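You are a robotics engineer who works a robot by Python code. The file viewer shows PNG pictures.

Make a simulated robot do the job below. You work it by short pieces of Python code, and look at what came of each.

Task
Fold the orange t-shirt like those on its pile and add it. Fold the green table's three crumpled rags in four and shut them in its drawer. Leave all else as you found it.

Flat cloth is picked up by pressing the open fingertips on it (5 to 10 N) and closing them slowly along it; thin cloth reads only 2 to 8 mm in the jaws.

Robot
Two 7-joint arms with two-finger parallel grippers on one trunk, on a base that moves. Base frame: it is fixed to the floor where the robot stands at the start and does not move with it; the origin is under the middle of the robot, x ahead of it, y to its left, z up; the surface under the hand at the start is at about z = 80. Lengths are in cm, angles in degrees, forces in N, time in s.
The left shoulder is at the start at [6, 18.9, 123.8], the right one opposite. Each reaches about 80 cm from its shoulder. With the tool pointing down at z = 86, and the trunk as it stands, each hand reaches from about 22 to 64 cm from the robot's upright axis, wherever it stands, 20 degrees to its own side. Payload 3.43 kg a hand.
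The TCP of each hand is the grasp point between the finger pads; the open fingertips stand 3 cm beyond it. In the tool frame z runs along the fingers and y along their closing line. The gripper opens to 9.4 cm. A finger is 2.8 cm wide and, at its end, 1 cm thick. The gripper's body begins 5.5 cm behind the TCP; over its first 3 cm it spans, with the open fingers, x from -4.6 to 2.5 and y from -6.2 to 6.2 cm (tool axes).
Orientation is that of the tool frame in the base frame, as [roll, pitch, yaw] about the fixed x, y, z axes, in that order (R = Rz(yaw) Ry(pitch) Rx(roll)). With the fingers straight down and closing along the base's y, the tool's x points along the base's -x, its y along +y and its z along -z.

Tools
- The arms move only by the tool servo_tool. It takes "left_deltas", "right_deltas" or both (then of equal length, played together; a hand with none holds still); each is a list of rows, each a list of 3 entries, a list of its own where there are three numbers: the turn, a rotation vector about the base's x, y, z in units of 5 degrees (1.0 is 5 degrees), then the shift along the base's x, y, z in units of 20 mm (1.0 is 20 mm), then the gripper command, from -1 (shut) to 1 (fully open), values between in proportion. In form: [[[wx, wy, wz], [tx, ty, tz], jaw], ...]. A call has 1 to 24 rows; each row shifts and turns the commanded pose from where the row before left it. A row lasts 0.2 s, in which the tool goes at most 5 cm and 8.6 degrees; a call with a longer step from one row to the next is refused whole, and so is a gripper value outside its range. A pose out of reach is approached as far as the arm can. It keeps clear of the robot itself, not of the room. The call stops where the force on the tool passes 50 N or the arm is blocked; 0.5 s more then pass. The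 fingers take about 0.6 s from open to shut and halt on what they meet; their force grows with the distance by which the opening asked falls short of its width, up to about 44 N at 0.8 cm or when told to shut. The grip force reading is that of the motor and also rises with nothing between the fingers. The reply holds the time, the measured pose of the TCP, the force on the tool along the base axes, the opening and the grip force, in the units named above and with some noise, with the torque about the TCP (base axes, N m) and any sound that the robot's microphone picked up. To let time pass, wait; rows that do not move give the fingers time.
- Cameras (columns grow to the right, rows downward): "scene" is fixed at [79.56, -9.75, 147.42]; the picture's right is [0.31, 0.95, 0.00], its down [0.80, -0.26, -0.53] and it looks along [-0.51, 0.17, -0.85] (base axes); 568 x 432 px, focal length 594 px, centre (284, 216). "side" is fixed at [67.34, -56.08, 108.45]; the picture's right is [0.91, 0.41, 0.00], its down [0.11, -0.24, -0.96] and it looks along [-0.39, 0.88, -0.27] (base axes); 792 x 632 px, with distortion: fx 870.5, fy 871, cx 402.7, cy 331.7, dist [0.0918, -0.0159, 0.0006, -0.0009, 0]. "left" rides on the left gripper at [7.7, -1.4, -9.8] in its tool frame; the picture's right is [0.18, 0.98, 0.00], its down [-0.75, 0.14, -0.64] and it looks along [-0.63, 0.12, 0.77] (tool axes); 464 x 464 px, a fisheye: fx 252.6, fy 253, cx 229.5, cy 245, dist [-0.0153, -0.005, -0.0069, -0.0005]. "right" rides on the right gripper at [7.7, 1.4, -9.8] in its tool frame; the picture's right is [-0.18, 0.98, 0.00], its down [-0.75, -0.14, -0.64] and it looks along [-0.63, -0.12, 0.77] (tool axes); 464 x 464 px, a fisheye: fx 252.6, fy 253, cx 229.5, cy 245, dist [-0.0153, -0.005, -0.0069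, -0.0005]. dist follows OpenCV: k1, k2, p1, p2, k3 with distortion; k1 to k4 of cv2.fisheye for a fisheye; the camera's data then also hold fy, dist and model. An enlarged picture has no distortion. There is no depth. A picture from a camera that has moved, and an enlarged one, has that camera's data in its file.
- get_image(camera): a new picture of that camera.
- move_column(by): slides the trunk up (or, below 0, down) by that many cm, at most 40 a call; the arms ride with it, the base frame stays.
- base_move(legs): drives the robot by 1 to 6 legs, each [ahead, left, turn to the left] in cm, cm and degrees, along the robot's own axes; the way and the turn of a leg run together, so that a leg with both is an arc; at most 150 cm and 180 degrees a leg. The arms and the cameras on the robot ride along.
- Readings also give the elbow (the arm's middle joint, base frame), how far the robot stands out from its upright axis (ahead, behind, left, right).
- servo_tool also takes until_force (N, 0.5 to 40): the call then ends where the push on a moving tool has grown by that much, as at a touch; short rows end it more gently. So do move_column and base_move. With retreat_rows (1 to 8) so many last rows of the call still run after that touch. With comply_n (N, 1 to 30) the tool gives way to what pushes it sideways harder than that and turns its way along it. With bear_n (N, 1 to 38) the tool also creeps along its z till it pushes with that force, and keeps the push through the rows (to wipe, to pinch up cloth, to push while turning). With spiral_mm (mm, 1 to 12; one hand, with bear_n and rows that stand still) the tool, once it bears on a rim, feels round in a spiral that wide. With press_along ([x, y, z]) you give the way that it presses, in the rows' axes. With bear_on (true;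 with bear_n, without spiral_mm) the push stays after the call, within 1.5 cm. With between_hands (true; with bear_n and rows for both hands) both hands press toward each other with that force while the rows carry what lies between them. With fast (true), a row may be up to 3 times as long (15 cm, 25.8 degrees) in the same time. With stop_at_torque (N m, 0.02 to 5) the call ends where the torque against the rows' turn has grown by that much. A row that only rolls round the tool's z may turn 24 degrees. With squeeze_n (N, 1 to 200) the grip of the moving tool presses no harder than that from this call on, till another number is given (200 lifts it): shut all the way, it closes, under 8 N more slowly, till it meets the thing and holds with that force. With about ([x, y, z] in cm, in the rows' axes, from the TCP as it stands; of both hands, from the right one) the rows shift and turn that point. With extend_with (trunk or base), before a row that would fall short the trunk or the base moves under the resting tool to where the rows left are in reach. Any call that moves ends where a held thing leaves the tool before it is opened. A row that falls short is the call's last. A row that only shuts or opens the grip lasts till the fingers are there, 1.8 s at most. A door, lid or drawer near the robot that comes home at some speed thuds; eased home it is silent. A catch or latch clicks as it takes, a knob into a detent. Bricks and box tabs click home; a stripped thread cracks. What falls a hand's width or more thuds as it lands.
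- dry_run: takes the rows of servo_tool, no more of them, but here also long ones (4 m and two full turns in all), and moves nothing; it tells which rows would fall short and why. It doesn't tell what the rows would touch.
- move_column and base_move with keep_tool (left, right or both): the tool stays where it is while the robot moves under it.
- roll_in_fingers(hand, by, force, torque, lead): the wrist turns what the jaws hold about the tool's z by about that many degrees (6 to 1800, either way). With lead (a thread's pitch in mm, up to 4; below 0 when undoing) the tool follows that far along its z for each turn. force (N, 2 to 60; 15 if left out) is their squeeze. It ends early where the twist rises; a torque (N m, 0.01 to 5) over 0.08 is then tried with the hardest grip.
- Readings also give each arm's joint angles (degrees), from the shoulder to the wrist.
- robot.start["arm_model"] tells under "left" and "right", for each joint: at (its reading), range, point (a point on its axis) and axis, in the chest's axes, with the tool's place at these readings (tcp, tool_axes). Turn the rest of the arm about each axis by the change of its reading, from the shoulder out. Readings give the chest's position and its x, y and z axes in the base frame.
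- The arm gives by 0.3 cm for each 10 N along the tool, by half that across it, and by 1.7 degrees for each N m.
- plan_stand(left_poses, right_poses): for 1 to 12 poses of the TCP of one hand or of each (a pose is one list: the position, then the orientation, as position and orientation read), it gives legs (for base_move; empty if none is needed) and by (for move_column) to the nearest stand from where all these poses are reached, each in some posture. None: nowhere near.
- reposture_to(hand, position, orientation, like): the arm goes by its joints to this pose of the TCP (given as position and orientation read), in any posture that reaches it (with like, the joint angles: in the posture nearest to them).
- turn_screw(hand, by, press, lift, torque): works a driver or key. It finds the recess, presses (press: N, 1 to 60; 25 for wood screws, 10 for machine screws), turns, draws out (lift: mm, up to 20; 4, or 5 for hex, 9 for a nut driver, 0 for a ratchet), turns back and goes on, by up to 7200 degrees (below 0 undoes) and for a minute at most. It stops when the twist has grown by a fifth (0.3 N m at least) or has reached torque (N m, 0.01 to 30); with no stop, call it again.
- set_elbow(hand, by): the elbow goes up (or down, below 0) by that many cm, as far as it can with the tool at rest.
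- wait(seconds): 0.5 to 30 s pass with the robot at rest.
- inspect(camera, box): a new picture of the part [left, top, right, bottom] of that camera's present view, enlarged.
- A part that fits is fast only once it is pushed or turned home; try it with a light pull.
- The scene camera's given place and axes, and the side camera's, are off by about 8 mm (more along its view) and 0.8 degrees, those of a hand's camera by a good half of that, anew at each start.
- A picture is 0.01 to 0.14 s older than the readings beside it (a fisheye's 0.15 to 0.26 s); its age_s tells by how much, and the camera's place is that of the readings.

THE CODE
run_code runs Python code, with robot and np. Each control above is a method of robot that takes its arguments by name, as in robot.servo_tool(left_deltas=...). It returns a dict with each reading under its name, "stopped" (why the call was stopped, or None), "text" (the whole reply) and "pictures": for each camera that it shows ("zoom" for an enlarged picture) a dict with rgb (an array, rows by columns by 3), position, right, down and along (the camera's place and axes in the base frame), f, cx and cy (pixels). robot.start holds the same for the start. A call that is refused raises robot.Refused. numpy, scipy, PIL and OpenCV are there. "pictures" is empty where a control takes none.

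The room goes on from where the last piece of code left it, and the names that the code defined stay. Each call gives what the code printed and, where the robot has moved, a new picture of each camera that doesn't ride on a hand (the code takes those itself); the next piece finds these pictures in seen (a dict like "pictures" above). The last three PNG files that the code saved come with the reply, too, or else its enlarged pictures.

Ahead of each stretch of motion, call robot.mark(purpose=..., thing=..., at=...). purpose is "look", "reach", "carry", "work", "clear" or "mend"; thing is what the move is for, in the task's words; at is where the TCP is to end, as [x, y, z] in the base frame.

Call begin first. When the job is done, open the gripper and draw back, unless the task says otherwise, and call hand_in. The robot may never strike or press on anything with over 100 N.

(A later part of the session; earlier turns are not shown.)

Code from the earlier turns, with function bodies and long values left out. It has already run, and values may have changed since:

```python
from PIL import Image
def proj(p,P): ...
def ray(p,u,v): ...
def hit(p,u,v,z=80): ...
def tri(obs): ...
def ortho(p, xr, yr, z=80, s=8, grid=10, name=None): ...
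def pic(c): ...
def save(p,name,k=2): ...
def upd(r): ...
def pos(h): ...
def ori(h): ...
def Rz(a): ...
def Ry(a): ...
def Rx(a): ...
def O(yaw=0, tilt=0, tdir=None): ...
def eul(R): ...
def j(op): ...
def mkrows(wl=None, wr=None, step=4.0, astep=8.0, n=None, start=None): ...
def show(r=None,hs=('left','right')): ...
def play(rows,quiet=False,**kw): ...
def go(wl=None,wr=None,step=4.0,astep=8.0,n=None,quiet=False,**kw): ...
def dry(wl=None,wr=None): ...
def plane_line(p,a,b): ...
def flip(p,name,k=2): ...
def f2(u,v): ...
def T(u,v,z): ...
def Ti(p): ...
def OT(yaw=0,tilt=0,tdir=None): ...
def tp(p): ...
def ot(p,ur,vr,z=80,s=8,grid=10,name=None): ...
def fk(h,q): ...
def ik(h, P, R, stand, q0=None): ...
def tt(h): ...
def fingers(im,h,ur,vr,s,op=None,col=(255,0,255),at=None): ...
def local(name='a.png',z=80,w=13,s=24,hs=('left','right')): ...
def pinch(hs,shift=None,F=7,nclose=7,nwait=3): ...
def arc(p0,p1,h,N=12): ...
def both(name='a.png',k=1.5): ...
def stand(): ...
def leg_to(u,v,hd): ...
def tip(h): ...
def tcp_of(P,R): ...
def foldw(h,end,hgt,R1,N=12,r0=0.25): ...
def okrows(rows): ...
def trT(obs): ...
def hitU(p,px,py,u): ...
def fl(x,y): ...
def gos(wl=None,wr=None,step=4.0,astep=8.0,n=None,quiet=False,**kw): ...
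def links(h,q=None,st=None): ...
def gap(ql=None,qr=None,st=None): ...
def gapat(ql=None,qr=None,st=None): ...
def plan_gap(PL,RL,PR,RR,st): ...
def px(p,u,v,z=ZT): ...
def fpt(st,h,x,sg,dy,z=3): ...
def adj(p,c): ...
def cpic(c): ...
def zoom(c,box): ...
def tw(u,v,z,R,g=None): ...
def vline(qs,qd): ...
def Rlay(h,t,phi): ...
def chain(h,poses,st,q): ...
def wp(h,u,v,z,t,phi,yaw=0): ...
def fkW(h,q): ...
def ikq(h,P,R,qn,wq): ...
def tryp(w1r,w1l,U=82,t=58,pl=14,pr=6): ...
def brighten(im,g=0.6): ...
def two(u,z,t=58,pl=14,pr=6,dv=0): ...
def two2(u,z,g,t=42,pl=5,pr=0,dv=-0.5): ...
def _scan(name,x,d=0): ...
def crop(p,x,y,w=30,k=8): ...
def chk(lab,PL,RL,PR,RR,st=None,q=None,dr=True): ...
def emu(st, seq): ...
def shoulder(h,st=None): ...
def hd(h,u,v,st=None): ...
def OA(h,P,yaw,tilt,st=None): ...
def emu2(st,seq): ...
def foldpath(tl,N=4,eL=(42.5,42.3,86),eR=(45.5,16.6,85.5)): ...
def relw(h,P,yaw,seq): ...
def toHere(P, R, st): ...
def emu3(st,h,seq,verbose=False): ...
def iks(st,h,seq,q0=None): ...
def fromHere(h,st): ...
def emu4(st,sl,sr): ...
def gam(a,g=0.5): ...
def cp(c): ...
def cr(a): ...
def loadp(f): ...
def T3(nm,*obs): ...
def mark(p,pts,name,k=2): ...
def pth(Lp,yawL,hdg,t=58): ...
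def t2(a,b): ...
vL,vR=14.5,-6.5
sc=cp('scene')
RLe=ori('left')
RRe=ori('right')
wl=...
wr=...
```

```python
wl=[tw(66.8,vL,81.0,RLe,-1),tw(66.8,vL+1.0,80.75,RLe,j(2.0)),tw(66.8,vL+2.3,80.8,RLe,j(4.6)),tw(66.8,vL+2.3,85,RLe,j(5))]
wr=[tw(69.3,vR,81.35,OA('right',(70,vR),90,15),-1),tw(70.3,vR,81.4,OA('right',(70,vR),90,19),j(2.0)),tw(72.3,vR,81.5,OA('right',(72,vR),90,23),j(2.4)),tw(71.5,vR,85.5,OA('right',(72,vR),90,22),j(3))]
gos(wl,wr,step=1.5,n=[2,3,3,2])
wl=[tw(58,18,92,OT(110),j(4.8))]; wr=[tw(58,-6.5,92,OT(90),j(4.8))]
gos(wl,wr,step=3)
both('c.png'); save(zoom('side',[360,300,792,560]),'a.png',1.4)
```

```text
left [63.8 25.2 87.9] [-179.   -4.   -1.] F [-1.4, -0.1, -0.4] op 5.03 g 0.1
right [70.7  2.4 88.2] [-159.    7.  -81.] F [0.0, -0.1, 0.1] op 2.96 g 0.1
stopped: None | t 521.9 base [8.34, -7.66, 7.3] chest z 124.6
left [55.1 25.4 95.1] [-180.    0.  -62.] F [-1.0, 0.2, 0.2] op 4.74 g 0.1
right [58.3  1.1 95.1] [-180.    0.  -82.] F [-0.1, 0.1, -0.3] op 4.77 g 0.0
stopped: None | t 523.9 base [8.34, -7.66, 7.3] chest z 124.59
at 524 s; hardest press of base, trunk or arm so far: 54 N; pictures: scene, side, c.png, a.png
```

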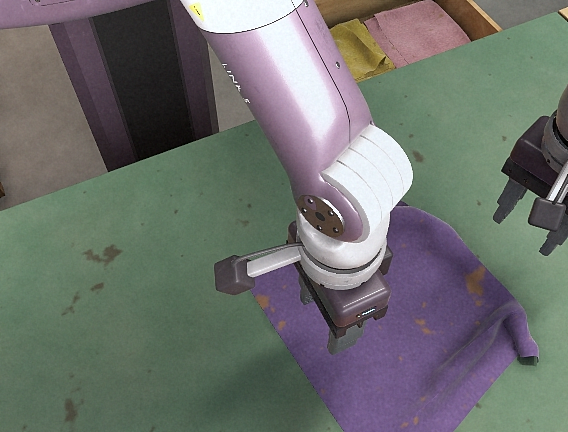

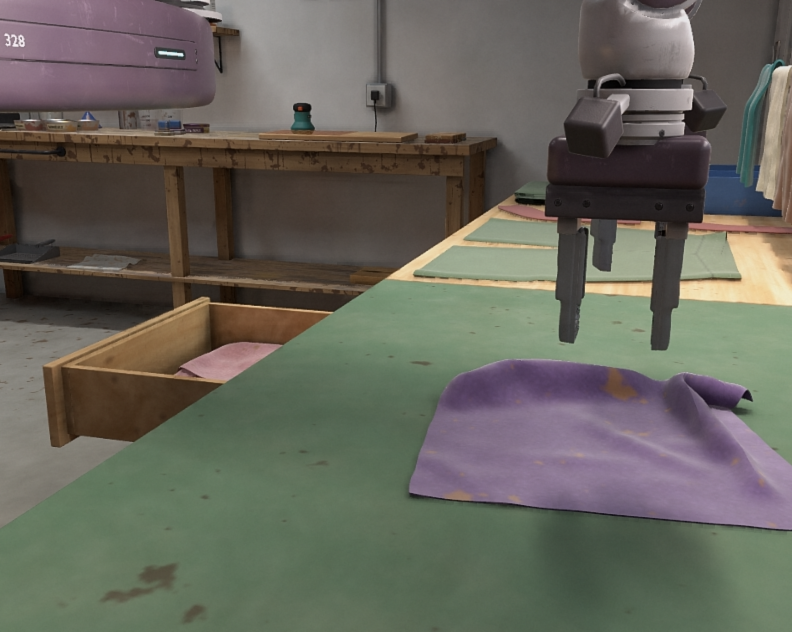

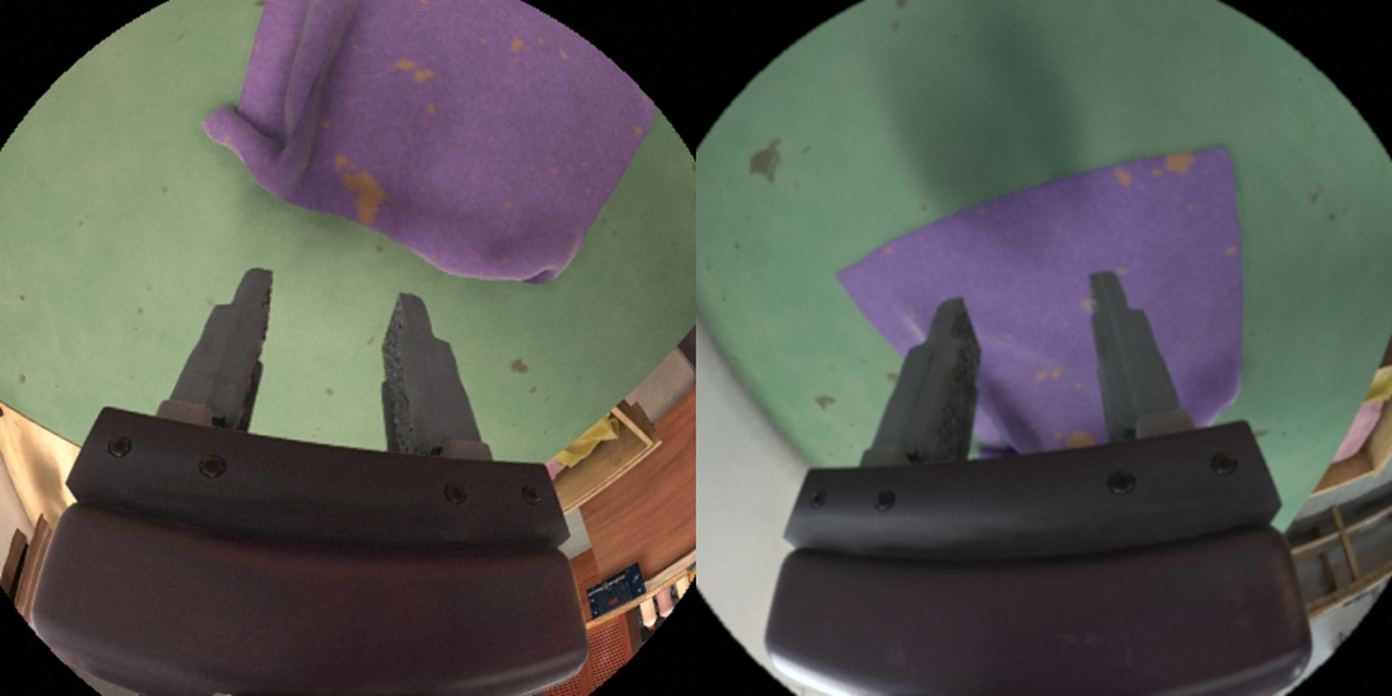

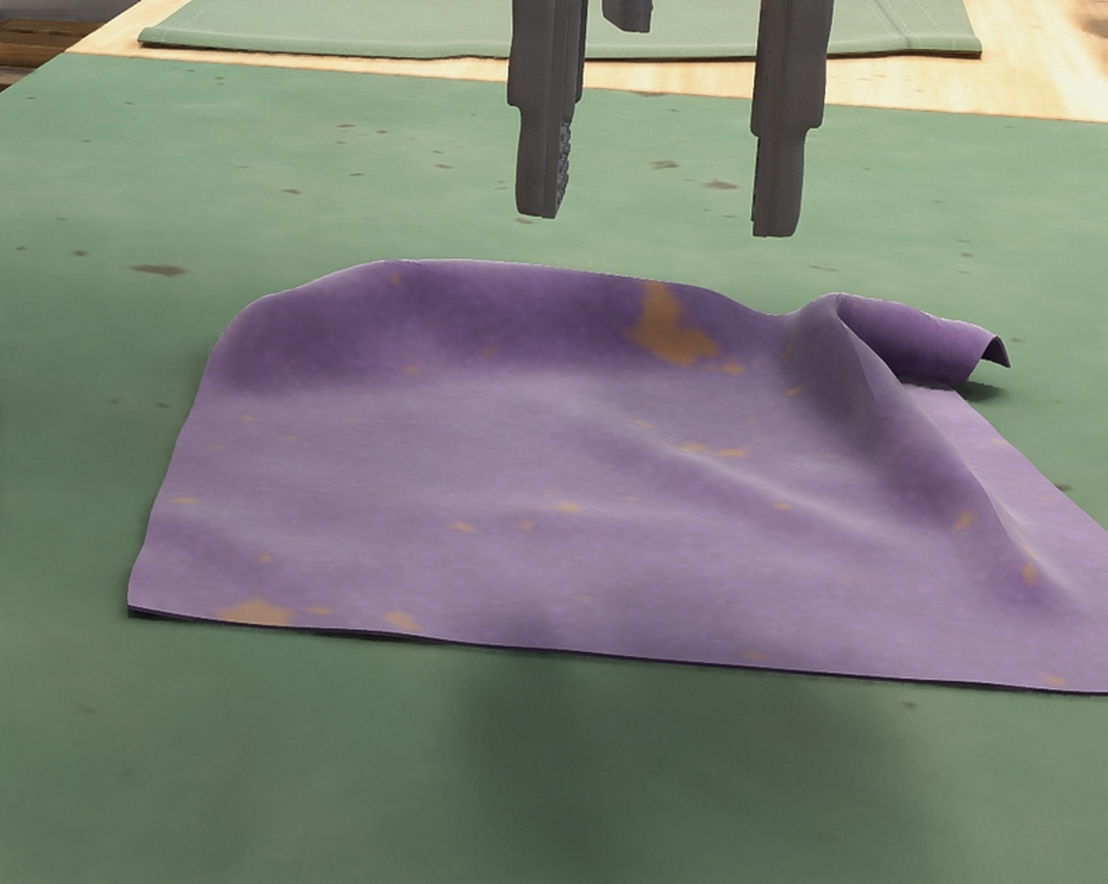

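```python
pl=pic('left'); pr=pic('right'); sc=cp('scene')
Image.fromarray(np.hstack([ot(p_,(40,78),(-14,22),z=80.6,s=17,grid=2) for p_ in (pl,pr,sc)])).save('a.png')
save(zoom('left',[120,0,400,210]),'b.png',2.2); save(zoom('scene',[440,270,560,380]),'c.png',1.6)
```

```text
at 524 s; hardest press of base, trunk or arm so far: 54 N; pictures: a.png, b.png, c.png
```

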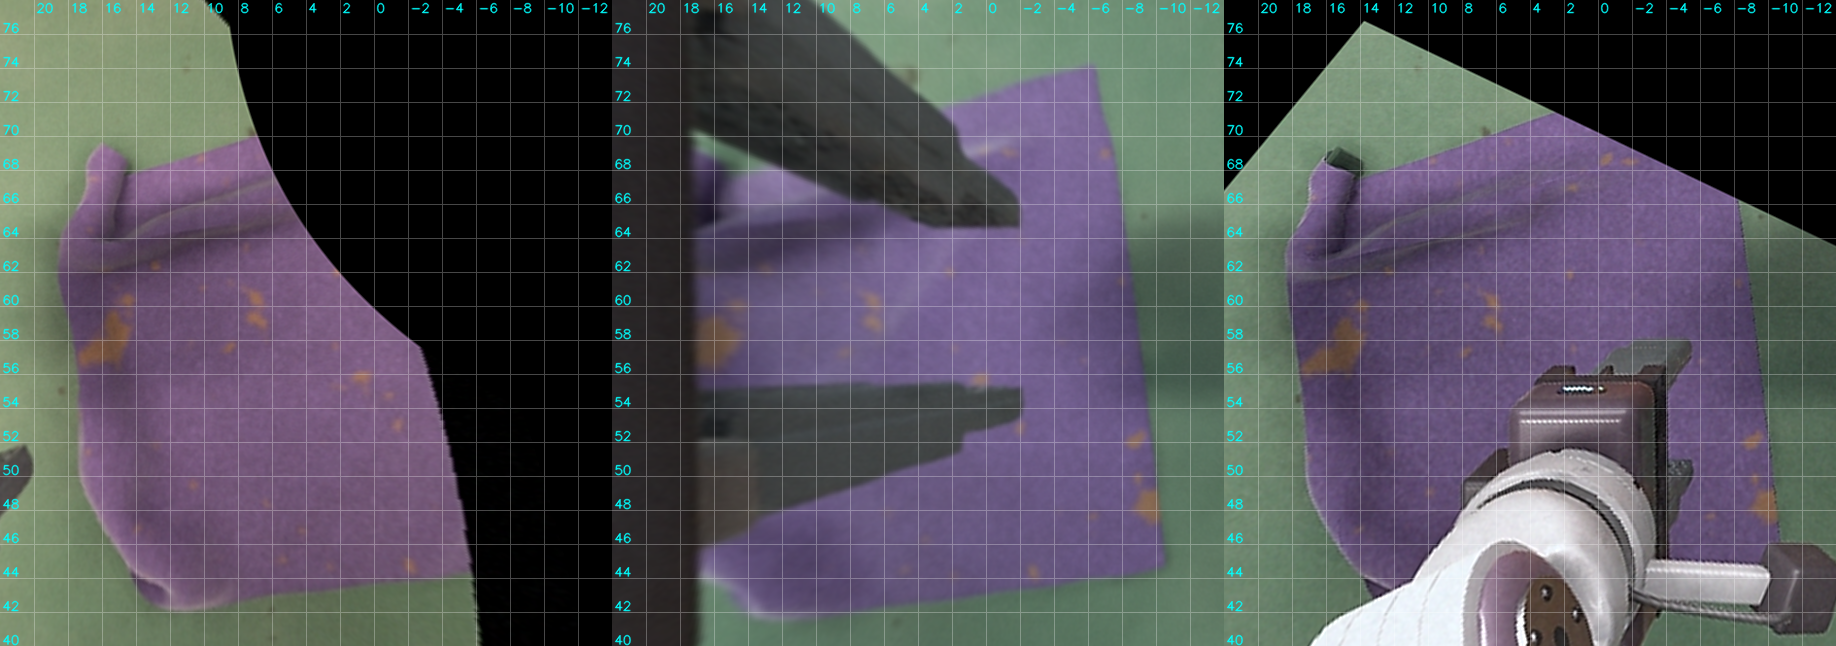

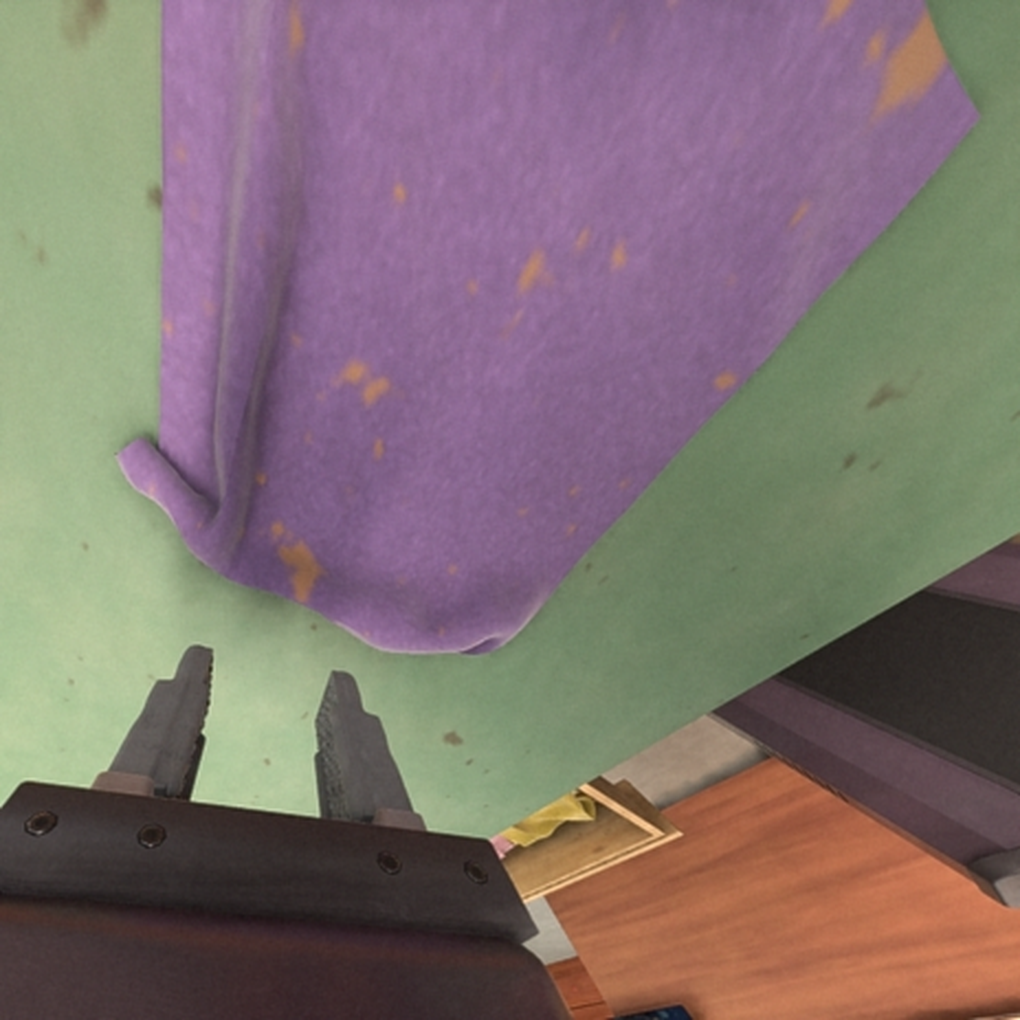

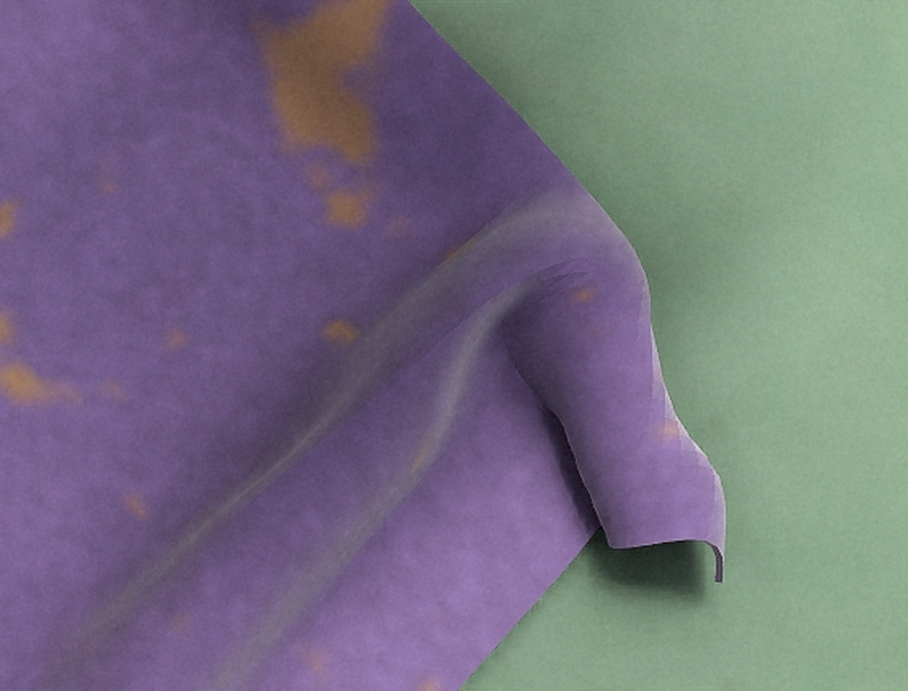

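```python
robot.mark(purpose='mend',thing='purple rag, rolled edge',at=T(58.5,-24.8,83.6).tolist())
gos(None,[tw(58.75,-6.8,82.2,OT(98),j(5.6)),tw(58.75,-6.8,80.6,OT(98),j(5.6))],step=3,n=[4,2])
N=14; g=j(5.6)
rows={'right':[[[0,0,0],[0,0,0],g]]+[[[0,0,-8/N/5],(T(-0.3/N,-18/N,0)/2).tolist(),g] for _ in range(N)]}
assert okrows(rows)
r=play(rows,bear_n=5); print(Ti(tip('right')))
pl=pic('left'); sc=cp('scene')
Image.fromarray(np.hstack([ot(p_,(38,78),(-30,14),z=80.6,s=18,grid=2) for p_ in (pl,sc)])).save('a.png'); save(zoom('side',[380,330,792,630]),'b.png',1.4)
```

```text
right [59.2  1.  83.8] [180.  -0. -74.] F [0.1, -0.3, 4.1] op 5.59 g 0.1
stopped: None | t 525.4 base [8.34, -7.66, 7.3] chest z 124.61
right [ 61.4 -17.   83.7] [-180.    0.  -82.] F [-0.1, 1.5, 5.0] op 5.59 g 0.0
stopped: None | t 528.8 base [8.34, -7.66, 7.3] chest z 124.59
[ 58.68001601 -24.83508744  80.67002285]
at 529 s; hardest press of base, trunk or arm so far: 54 N; pictures: scene, side, a.png, b.png
```

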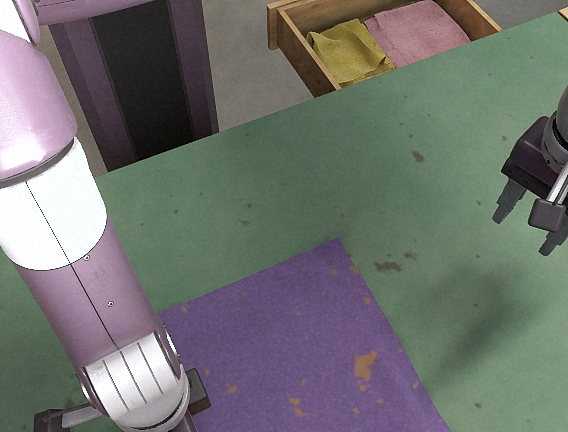

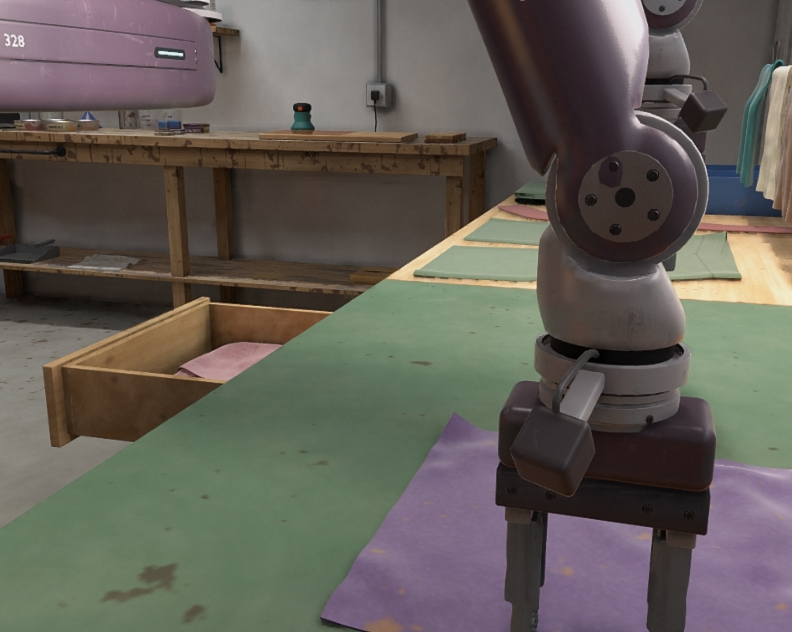

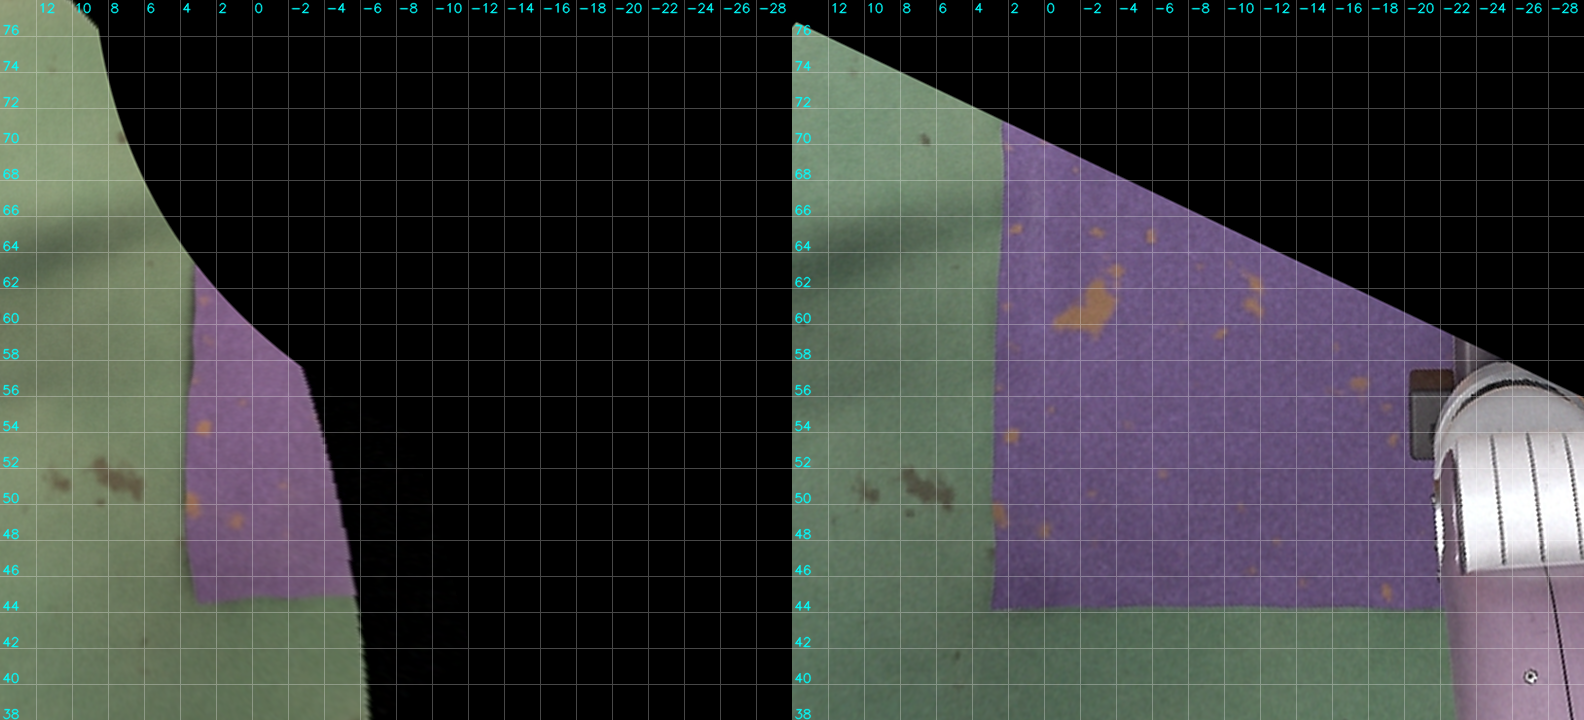

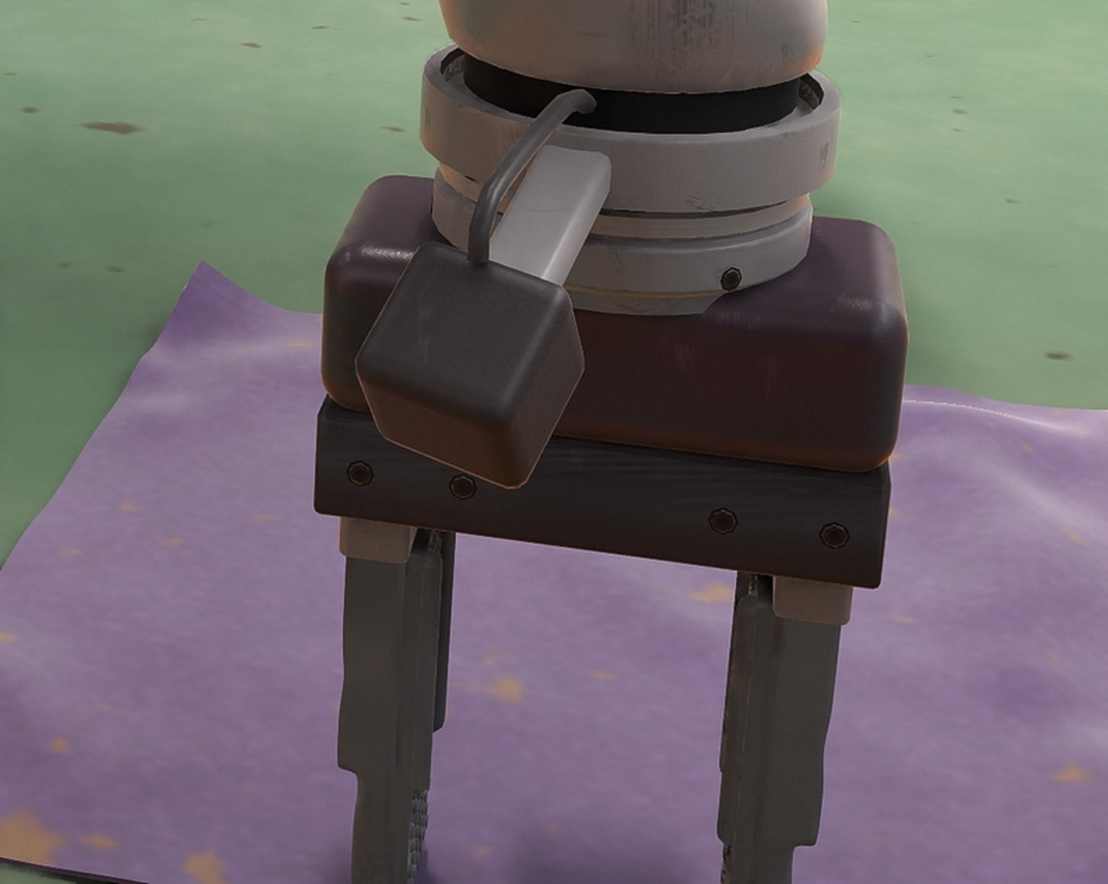

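```python
robot.mark(purpose='reach',thing='purple rag',at=T(59,1.7,83.6).tolist())
gos([tw(59,2.0,87,OT(90),j(5.6))],None,step=3.5); print(gap())
local('a.png',z=80.5,w=17,s=24); both('c.png')
```

```text
left [58.3  9.8 90. ] [180.   0. -82.] F [-1.3, 0.1, -0.2] op 5.44 g 0.1
stopped: None | t 531.0 base [8.34, -7.66, 7.3] chest z 124.61
27.0
at 531 s; hardest press of base, trunk or arm so far: 54 N; pictures: scene, side, a.png, c.png
```

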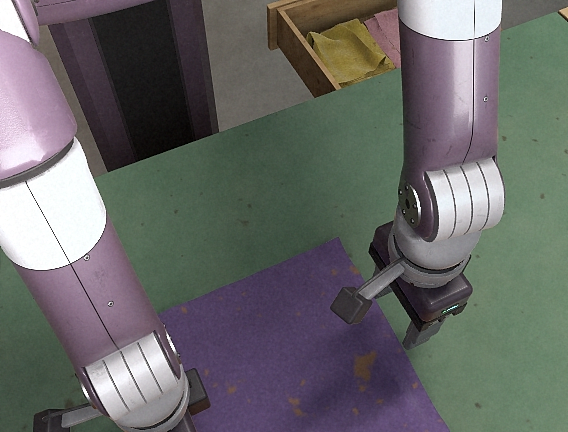

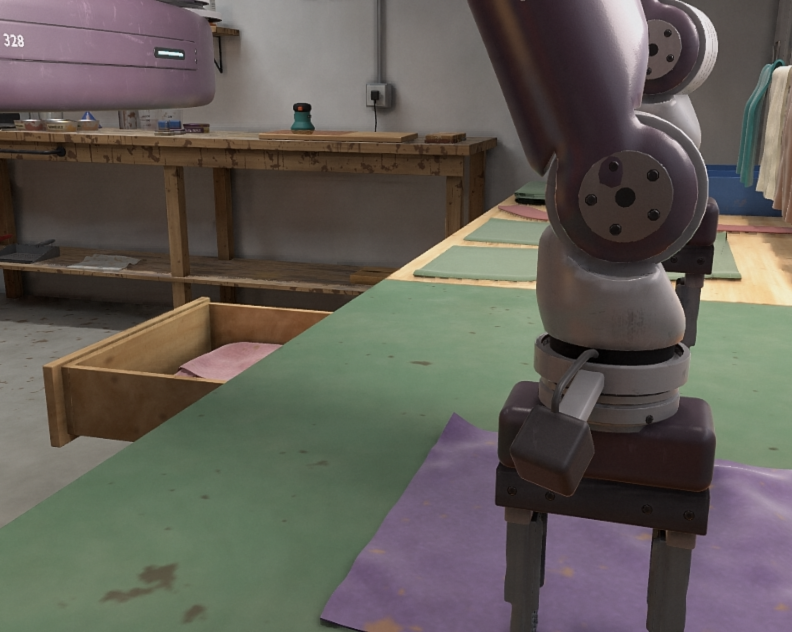

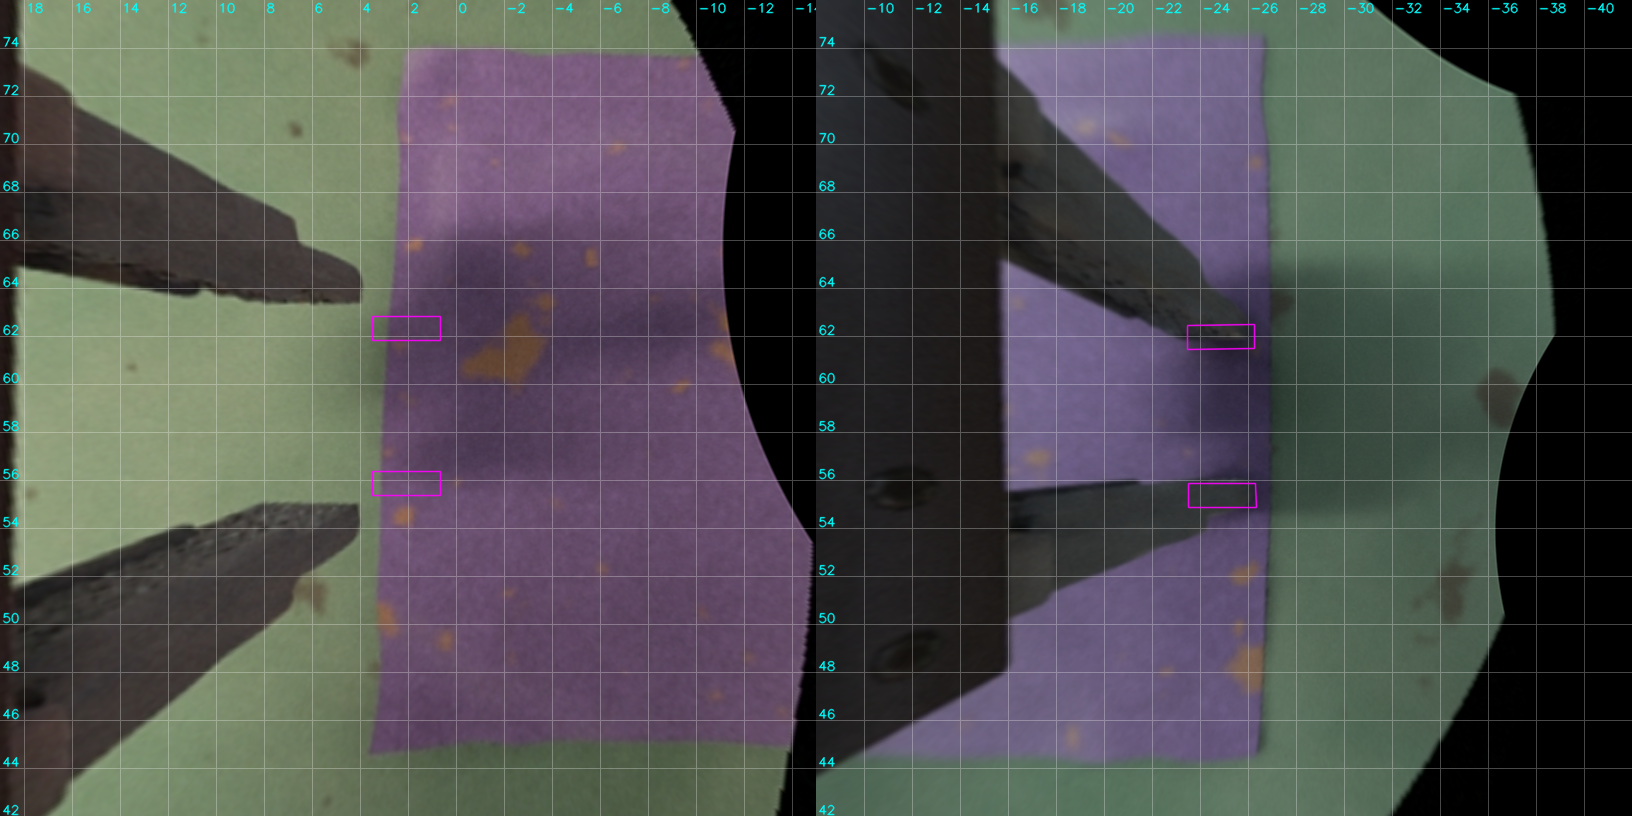

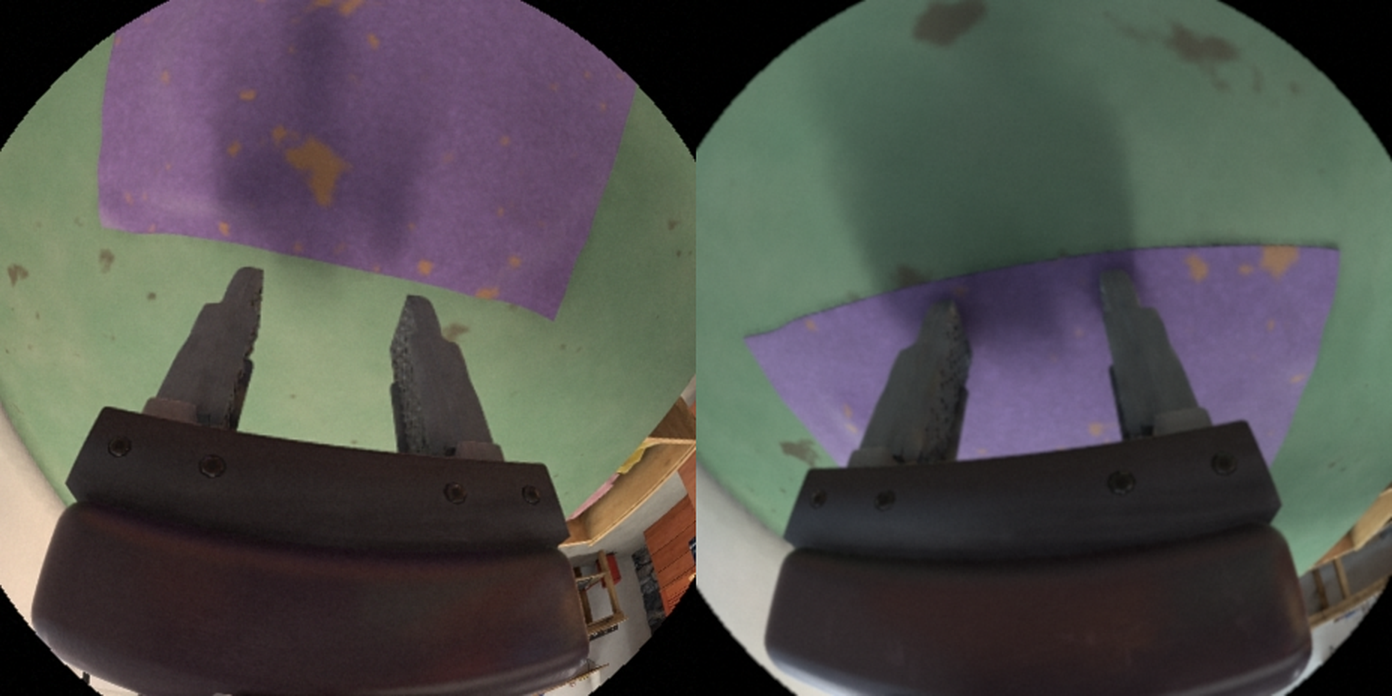

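```python
gos([tw(58.4,1.0,82.2,OT(90),j(5.6)),tw(58.4,1.0,80.65,OT(90),j(5.6))],None,step=2.5,n=[2,2])
robot.mark(purpose='work',thing='purple rag',at=T(58.5,1,83.6).tolist())
r=pinch(['left','right'],F=7,nclose=6,nwait=2); print(Ti(tip('left')),Ti(tip('right')))
both('c.png')
```

```text
left [57.8  8.6 83.7] [180.   0. -82.] F [-1.4, 0.1, -0.2] op 5.44 g 0.1
stopped: None | t 532.2 base [8.34, -7.66, 7.3] chest z 124.61
left [57.7  8.6 83.4] [-180.    0.  -82.] F [-2.2, -0.3, 6.9] op 0.26 g 24.0
right [ 61.4 -17.   83.7] [-180.   -0.  -82.] F [0.5, 0.0, 6.8] op 0.67 g 27.6
stopped: None | t 540.2 base [8.34, -7.66, 7.3] chest z 124.61
[58.39081537  0.97057168 80.36013251] [ 58.71584991 -24.88583243  80.66003655]
at 540 s; hardest press of base, trunk or arm so far: 54 N; pictures: scene, side, c.png
```

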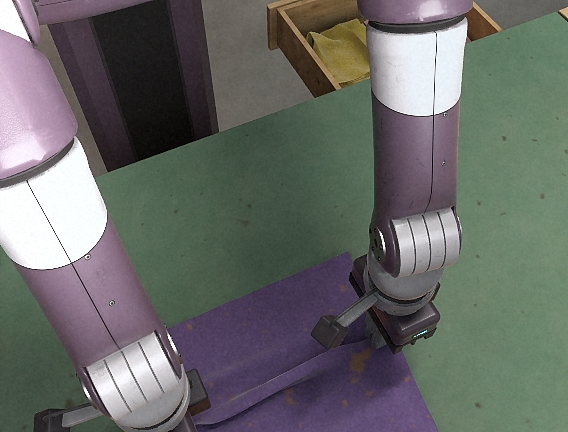

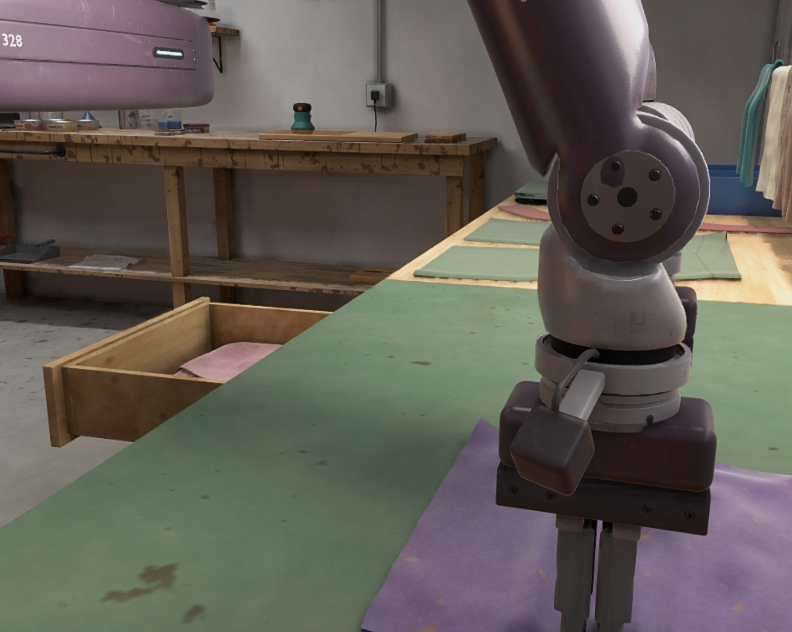

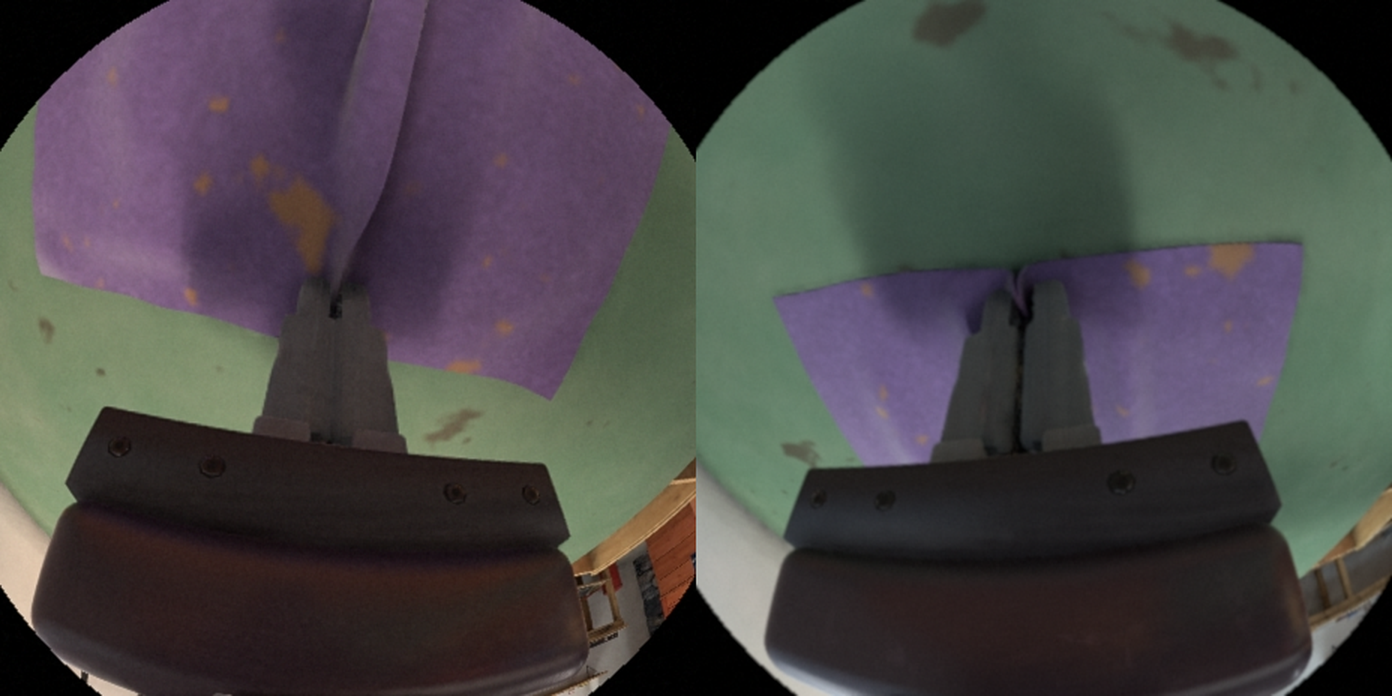

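```python
vL,vR=1.0,-24.9; R9=OT(90)
robot.mark(purpose='work',thing='purple rag',at=T(41.5,vR,85).tolist())
zs=[81.1,81.3,88,95.5]
gos([tw(58.45,vL,z_,R9,-1) for z_ in zs],[tw(58.6,vR,z_,R9,-1) for z_ in zs],step=1.8,n=[1,2,4,4])
both('c.png'); save(zoom('side',[450,200,792,620]),'a.png',1.3)
```

```text
left [57.9  8.6 98.2] [180.  -0. -82.] F [-1.6, -0.3, -0.6] op 0.26 g 23.0
right [ 61.2 -17.1  98.2] [180.   0. -83.] F [-0.2, 0.5, -0.4] op 0.67 g 27.3
stopped: None | t 543.1 base [8.34, -7.66, 7.3] chest z 124.6
at 544 s; hardest press of base, trunk or arm so far: 54 N; pictures: scene, side, c.png, a.png
```

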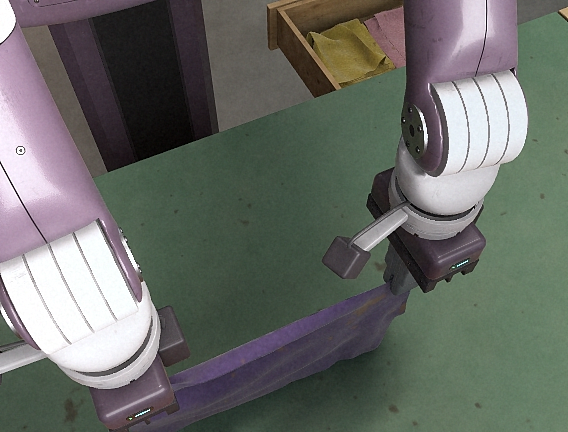

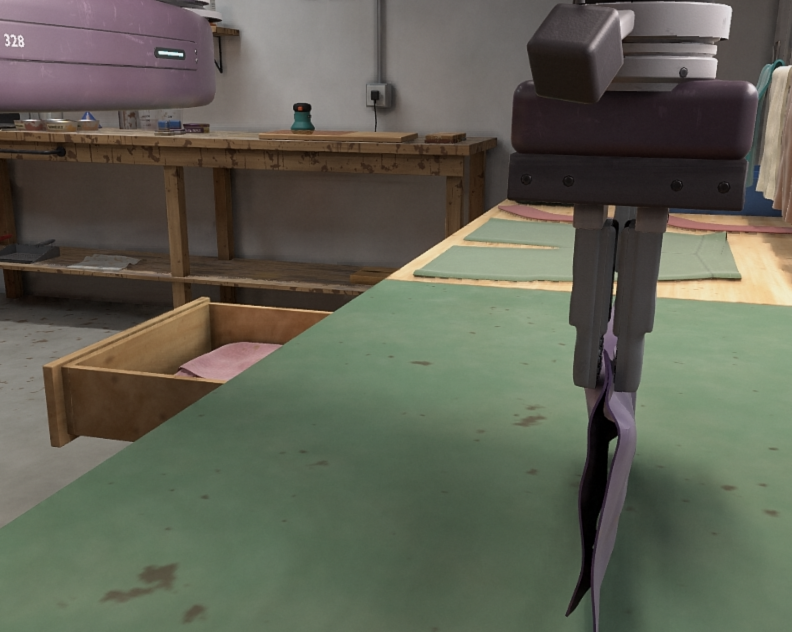

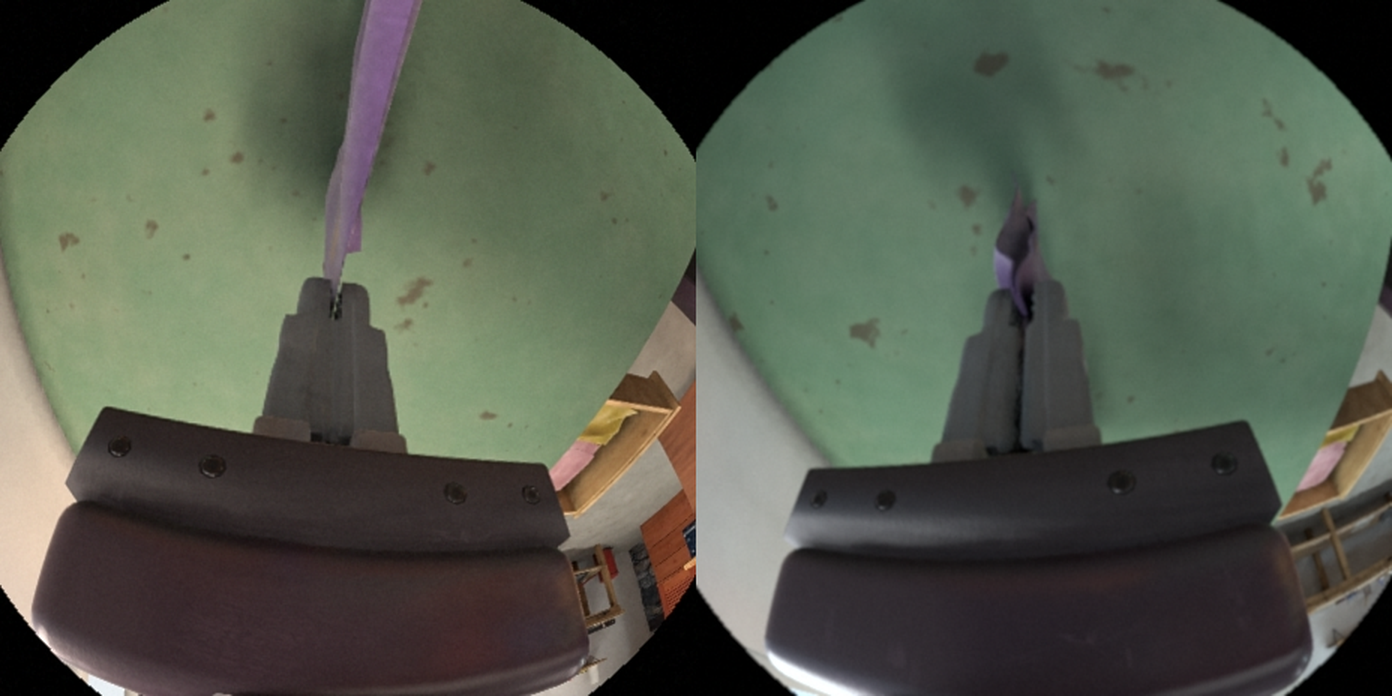

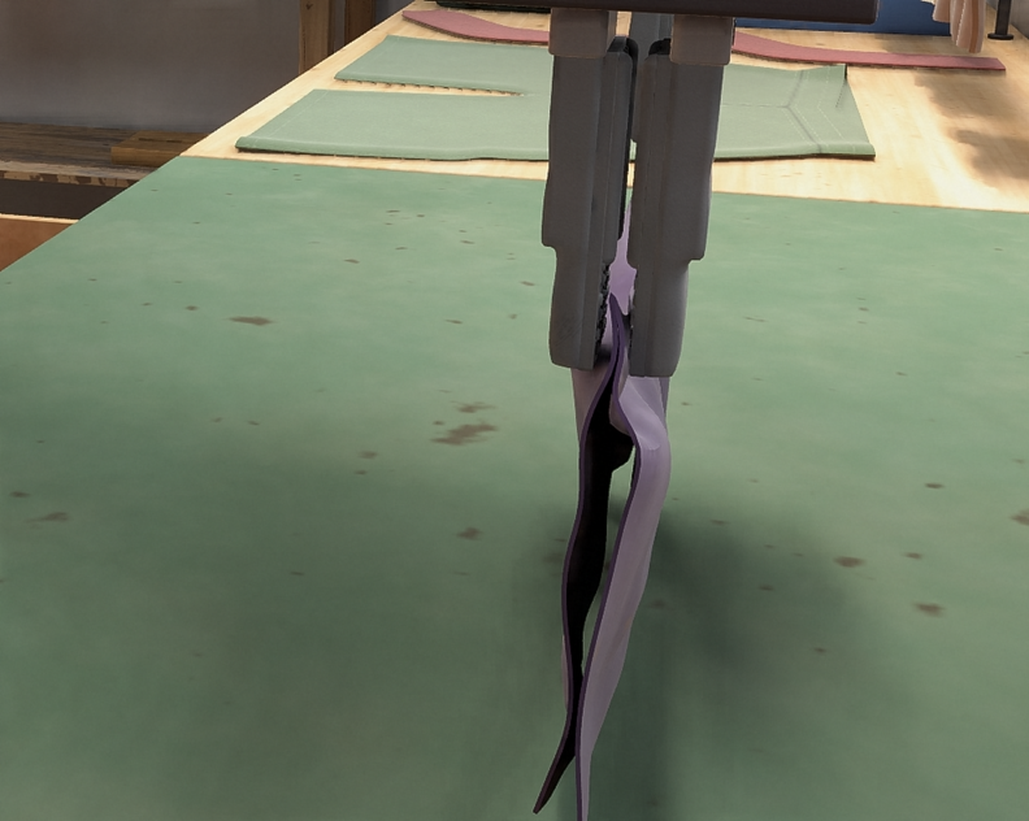

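```python
path=[(60,95.3,10),(58.5,91.5,17),(53.5,89.5,22),(48,86,27),(44,83.2,32),(42,81.9,35)]
wl=[tw(u-0.15,vL,z_,OA('left',(u,vL),90,t_),-1) for u,z_,t_ in path]; wr=[tw(u,vR,z_,OA('right',(u,vR),90,t_),-1) for u,z_,t_ in path]
rel=[(42,81.9,35),(41.3,83.6,28),(41.3,89,15)]
assert okrows(mkrows(wl+[tw(u,vL,z_,OA('left',(u,vL),90,t_)) for u,z_,t_ in rel],wr+[tw(u,vR,z_,OA('right',(u,vR),90,t_)) for u,z_,t_ in rel],step=3))
gos(wl,wr,step=1.6,astep=5); print(gap())
both('c.png'); save(zoom('side',[300,380,640,632]),'a.png',1.3)
```

```text
left [39.7  6.8 84.4] [-147.  -10.  -86.] F [-1.8, 0.0, -0.1] op 0.26 g 23.5
right [ 43.1 -19.6  84.4] [-145.    3.  -82.] F [0.1, 0.5, 0.4] op 0.3 g 11.0
stopped: None | t 550.4 base [8.34, -7.66, 7.3] chest z 124.44
26.6
at 550 s; hardest press of base, trunk or arm so far: 54 N; pictures: scene, side, c.png, a.png
```

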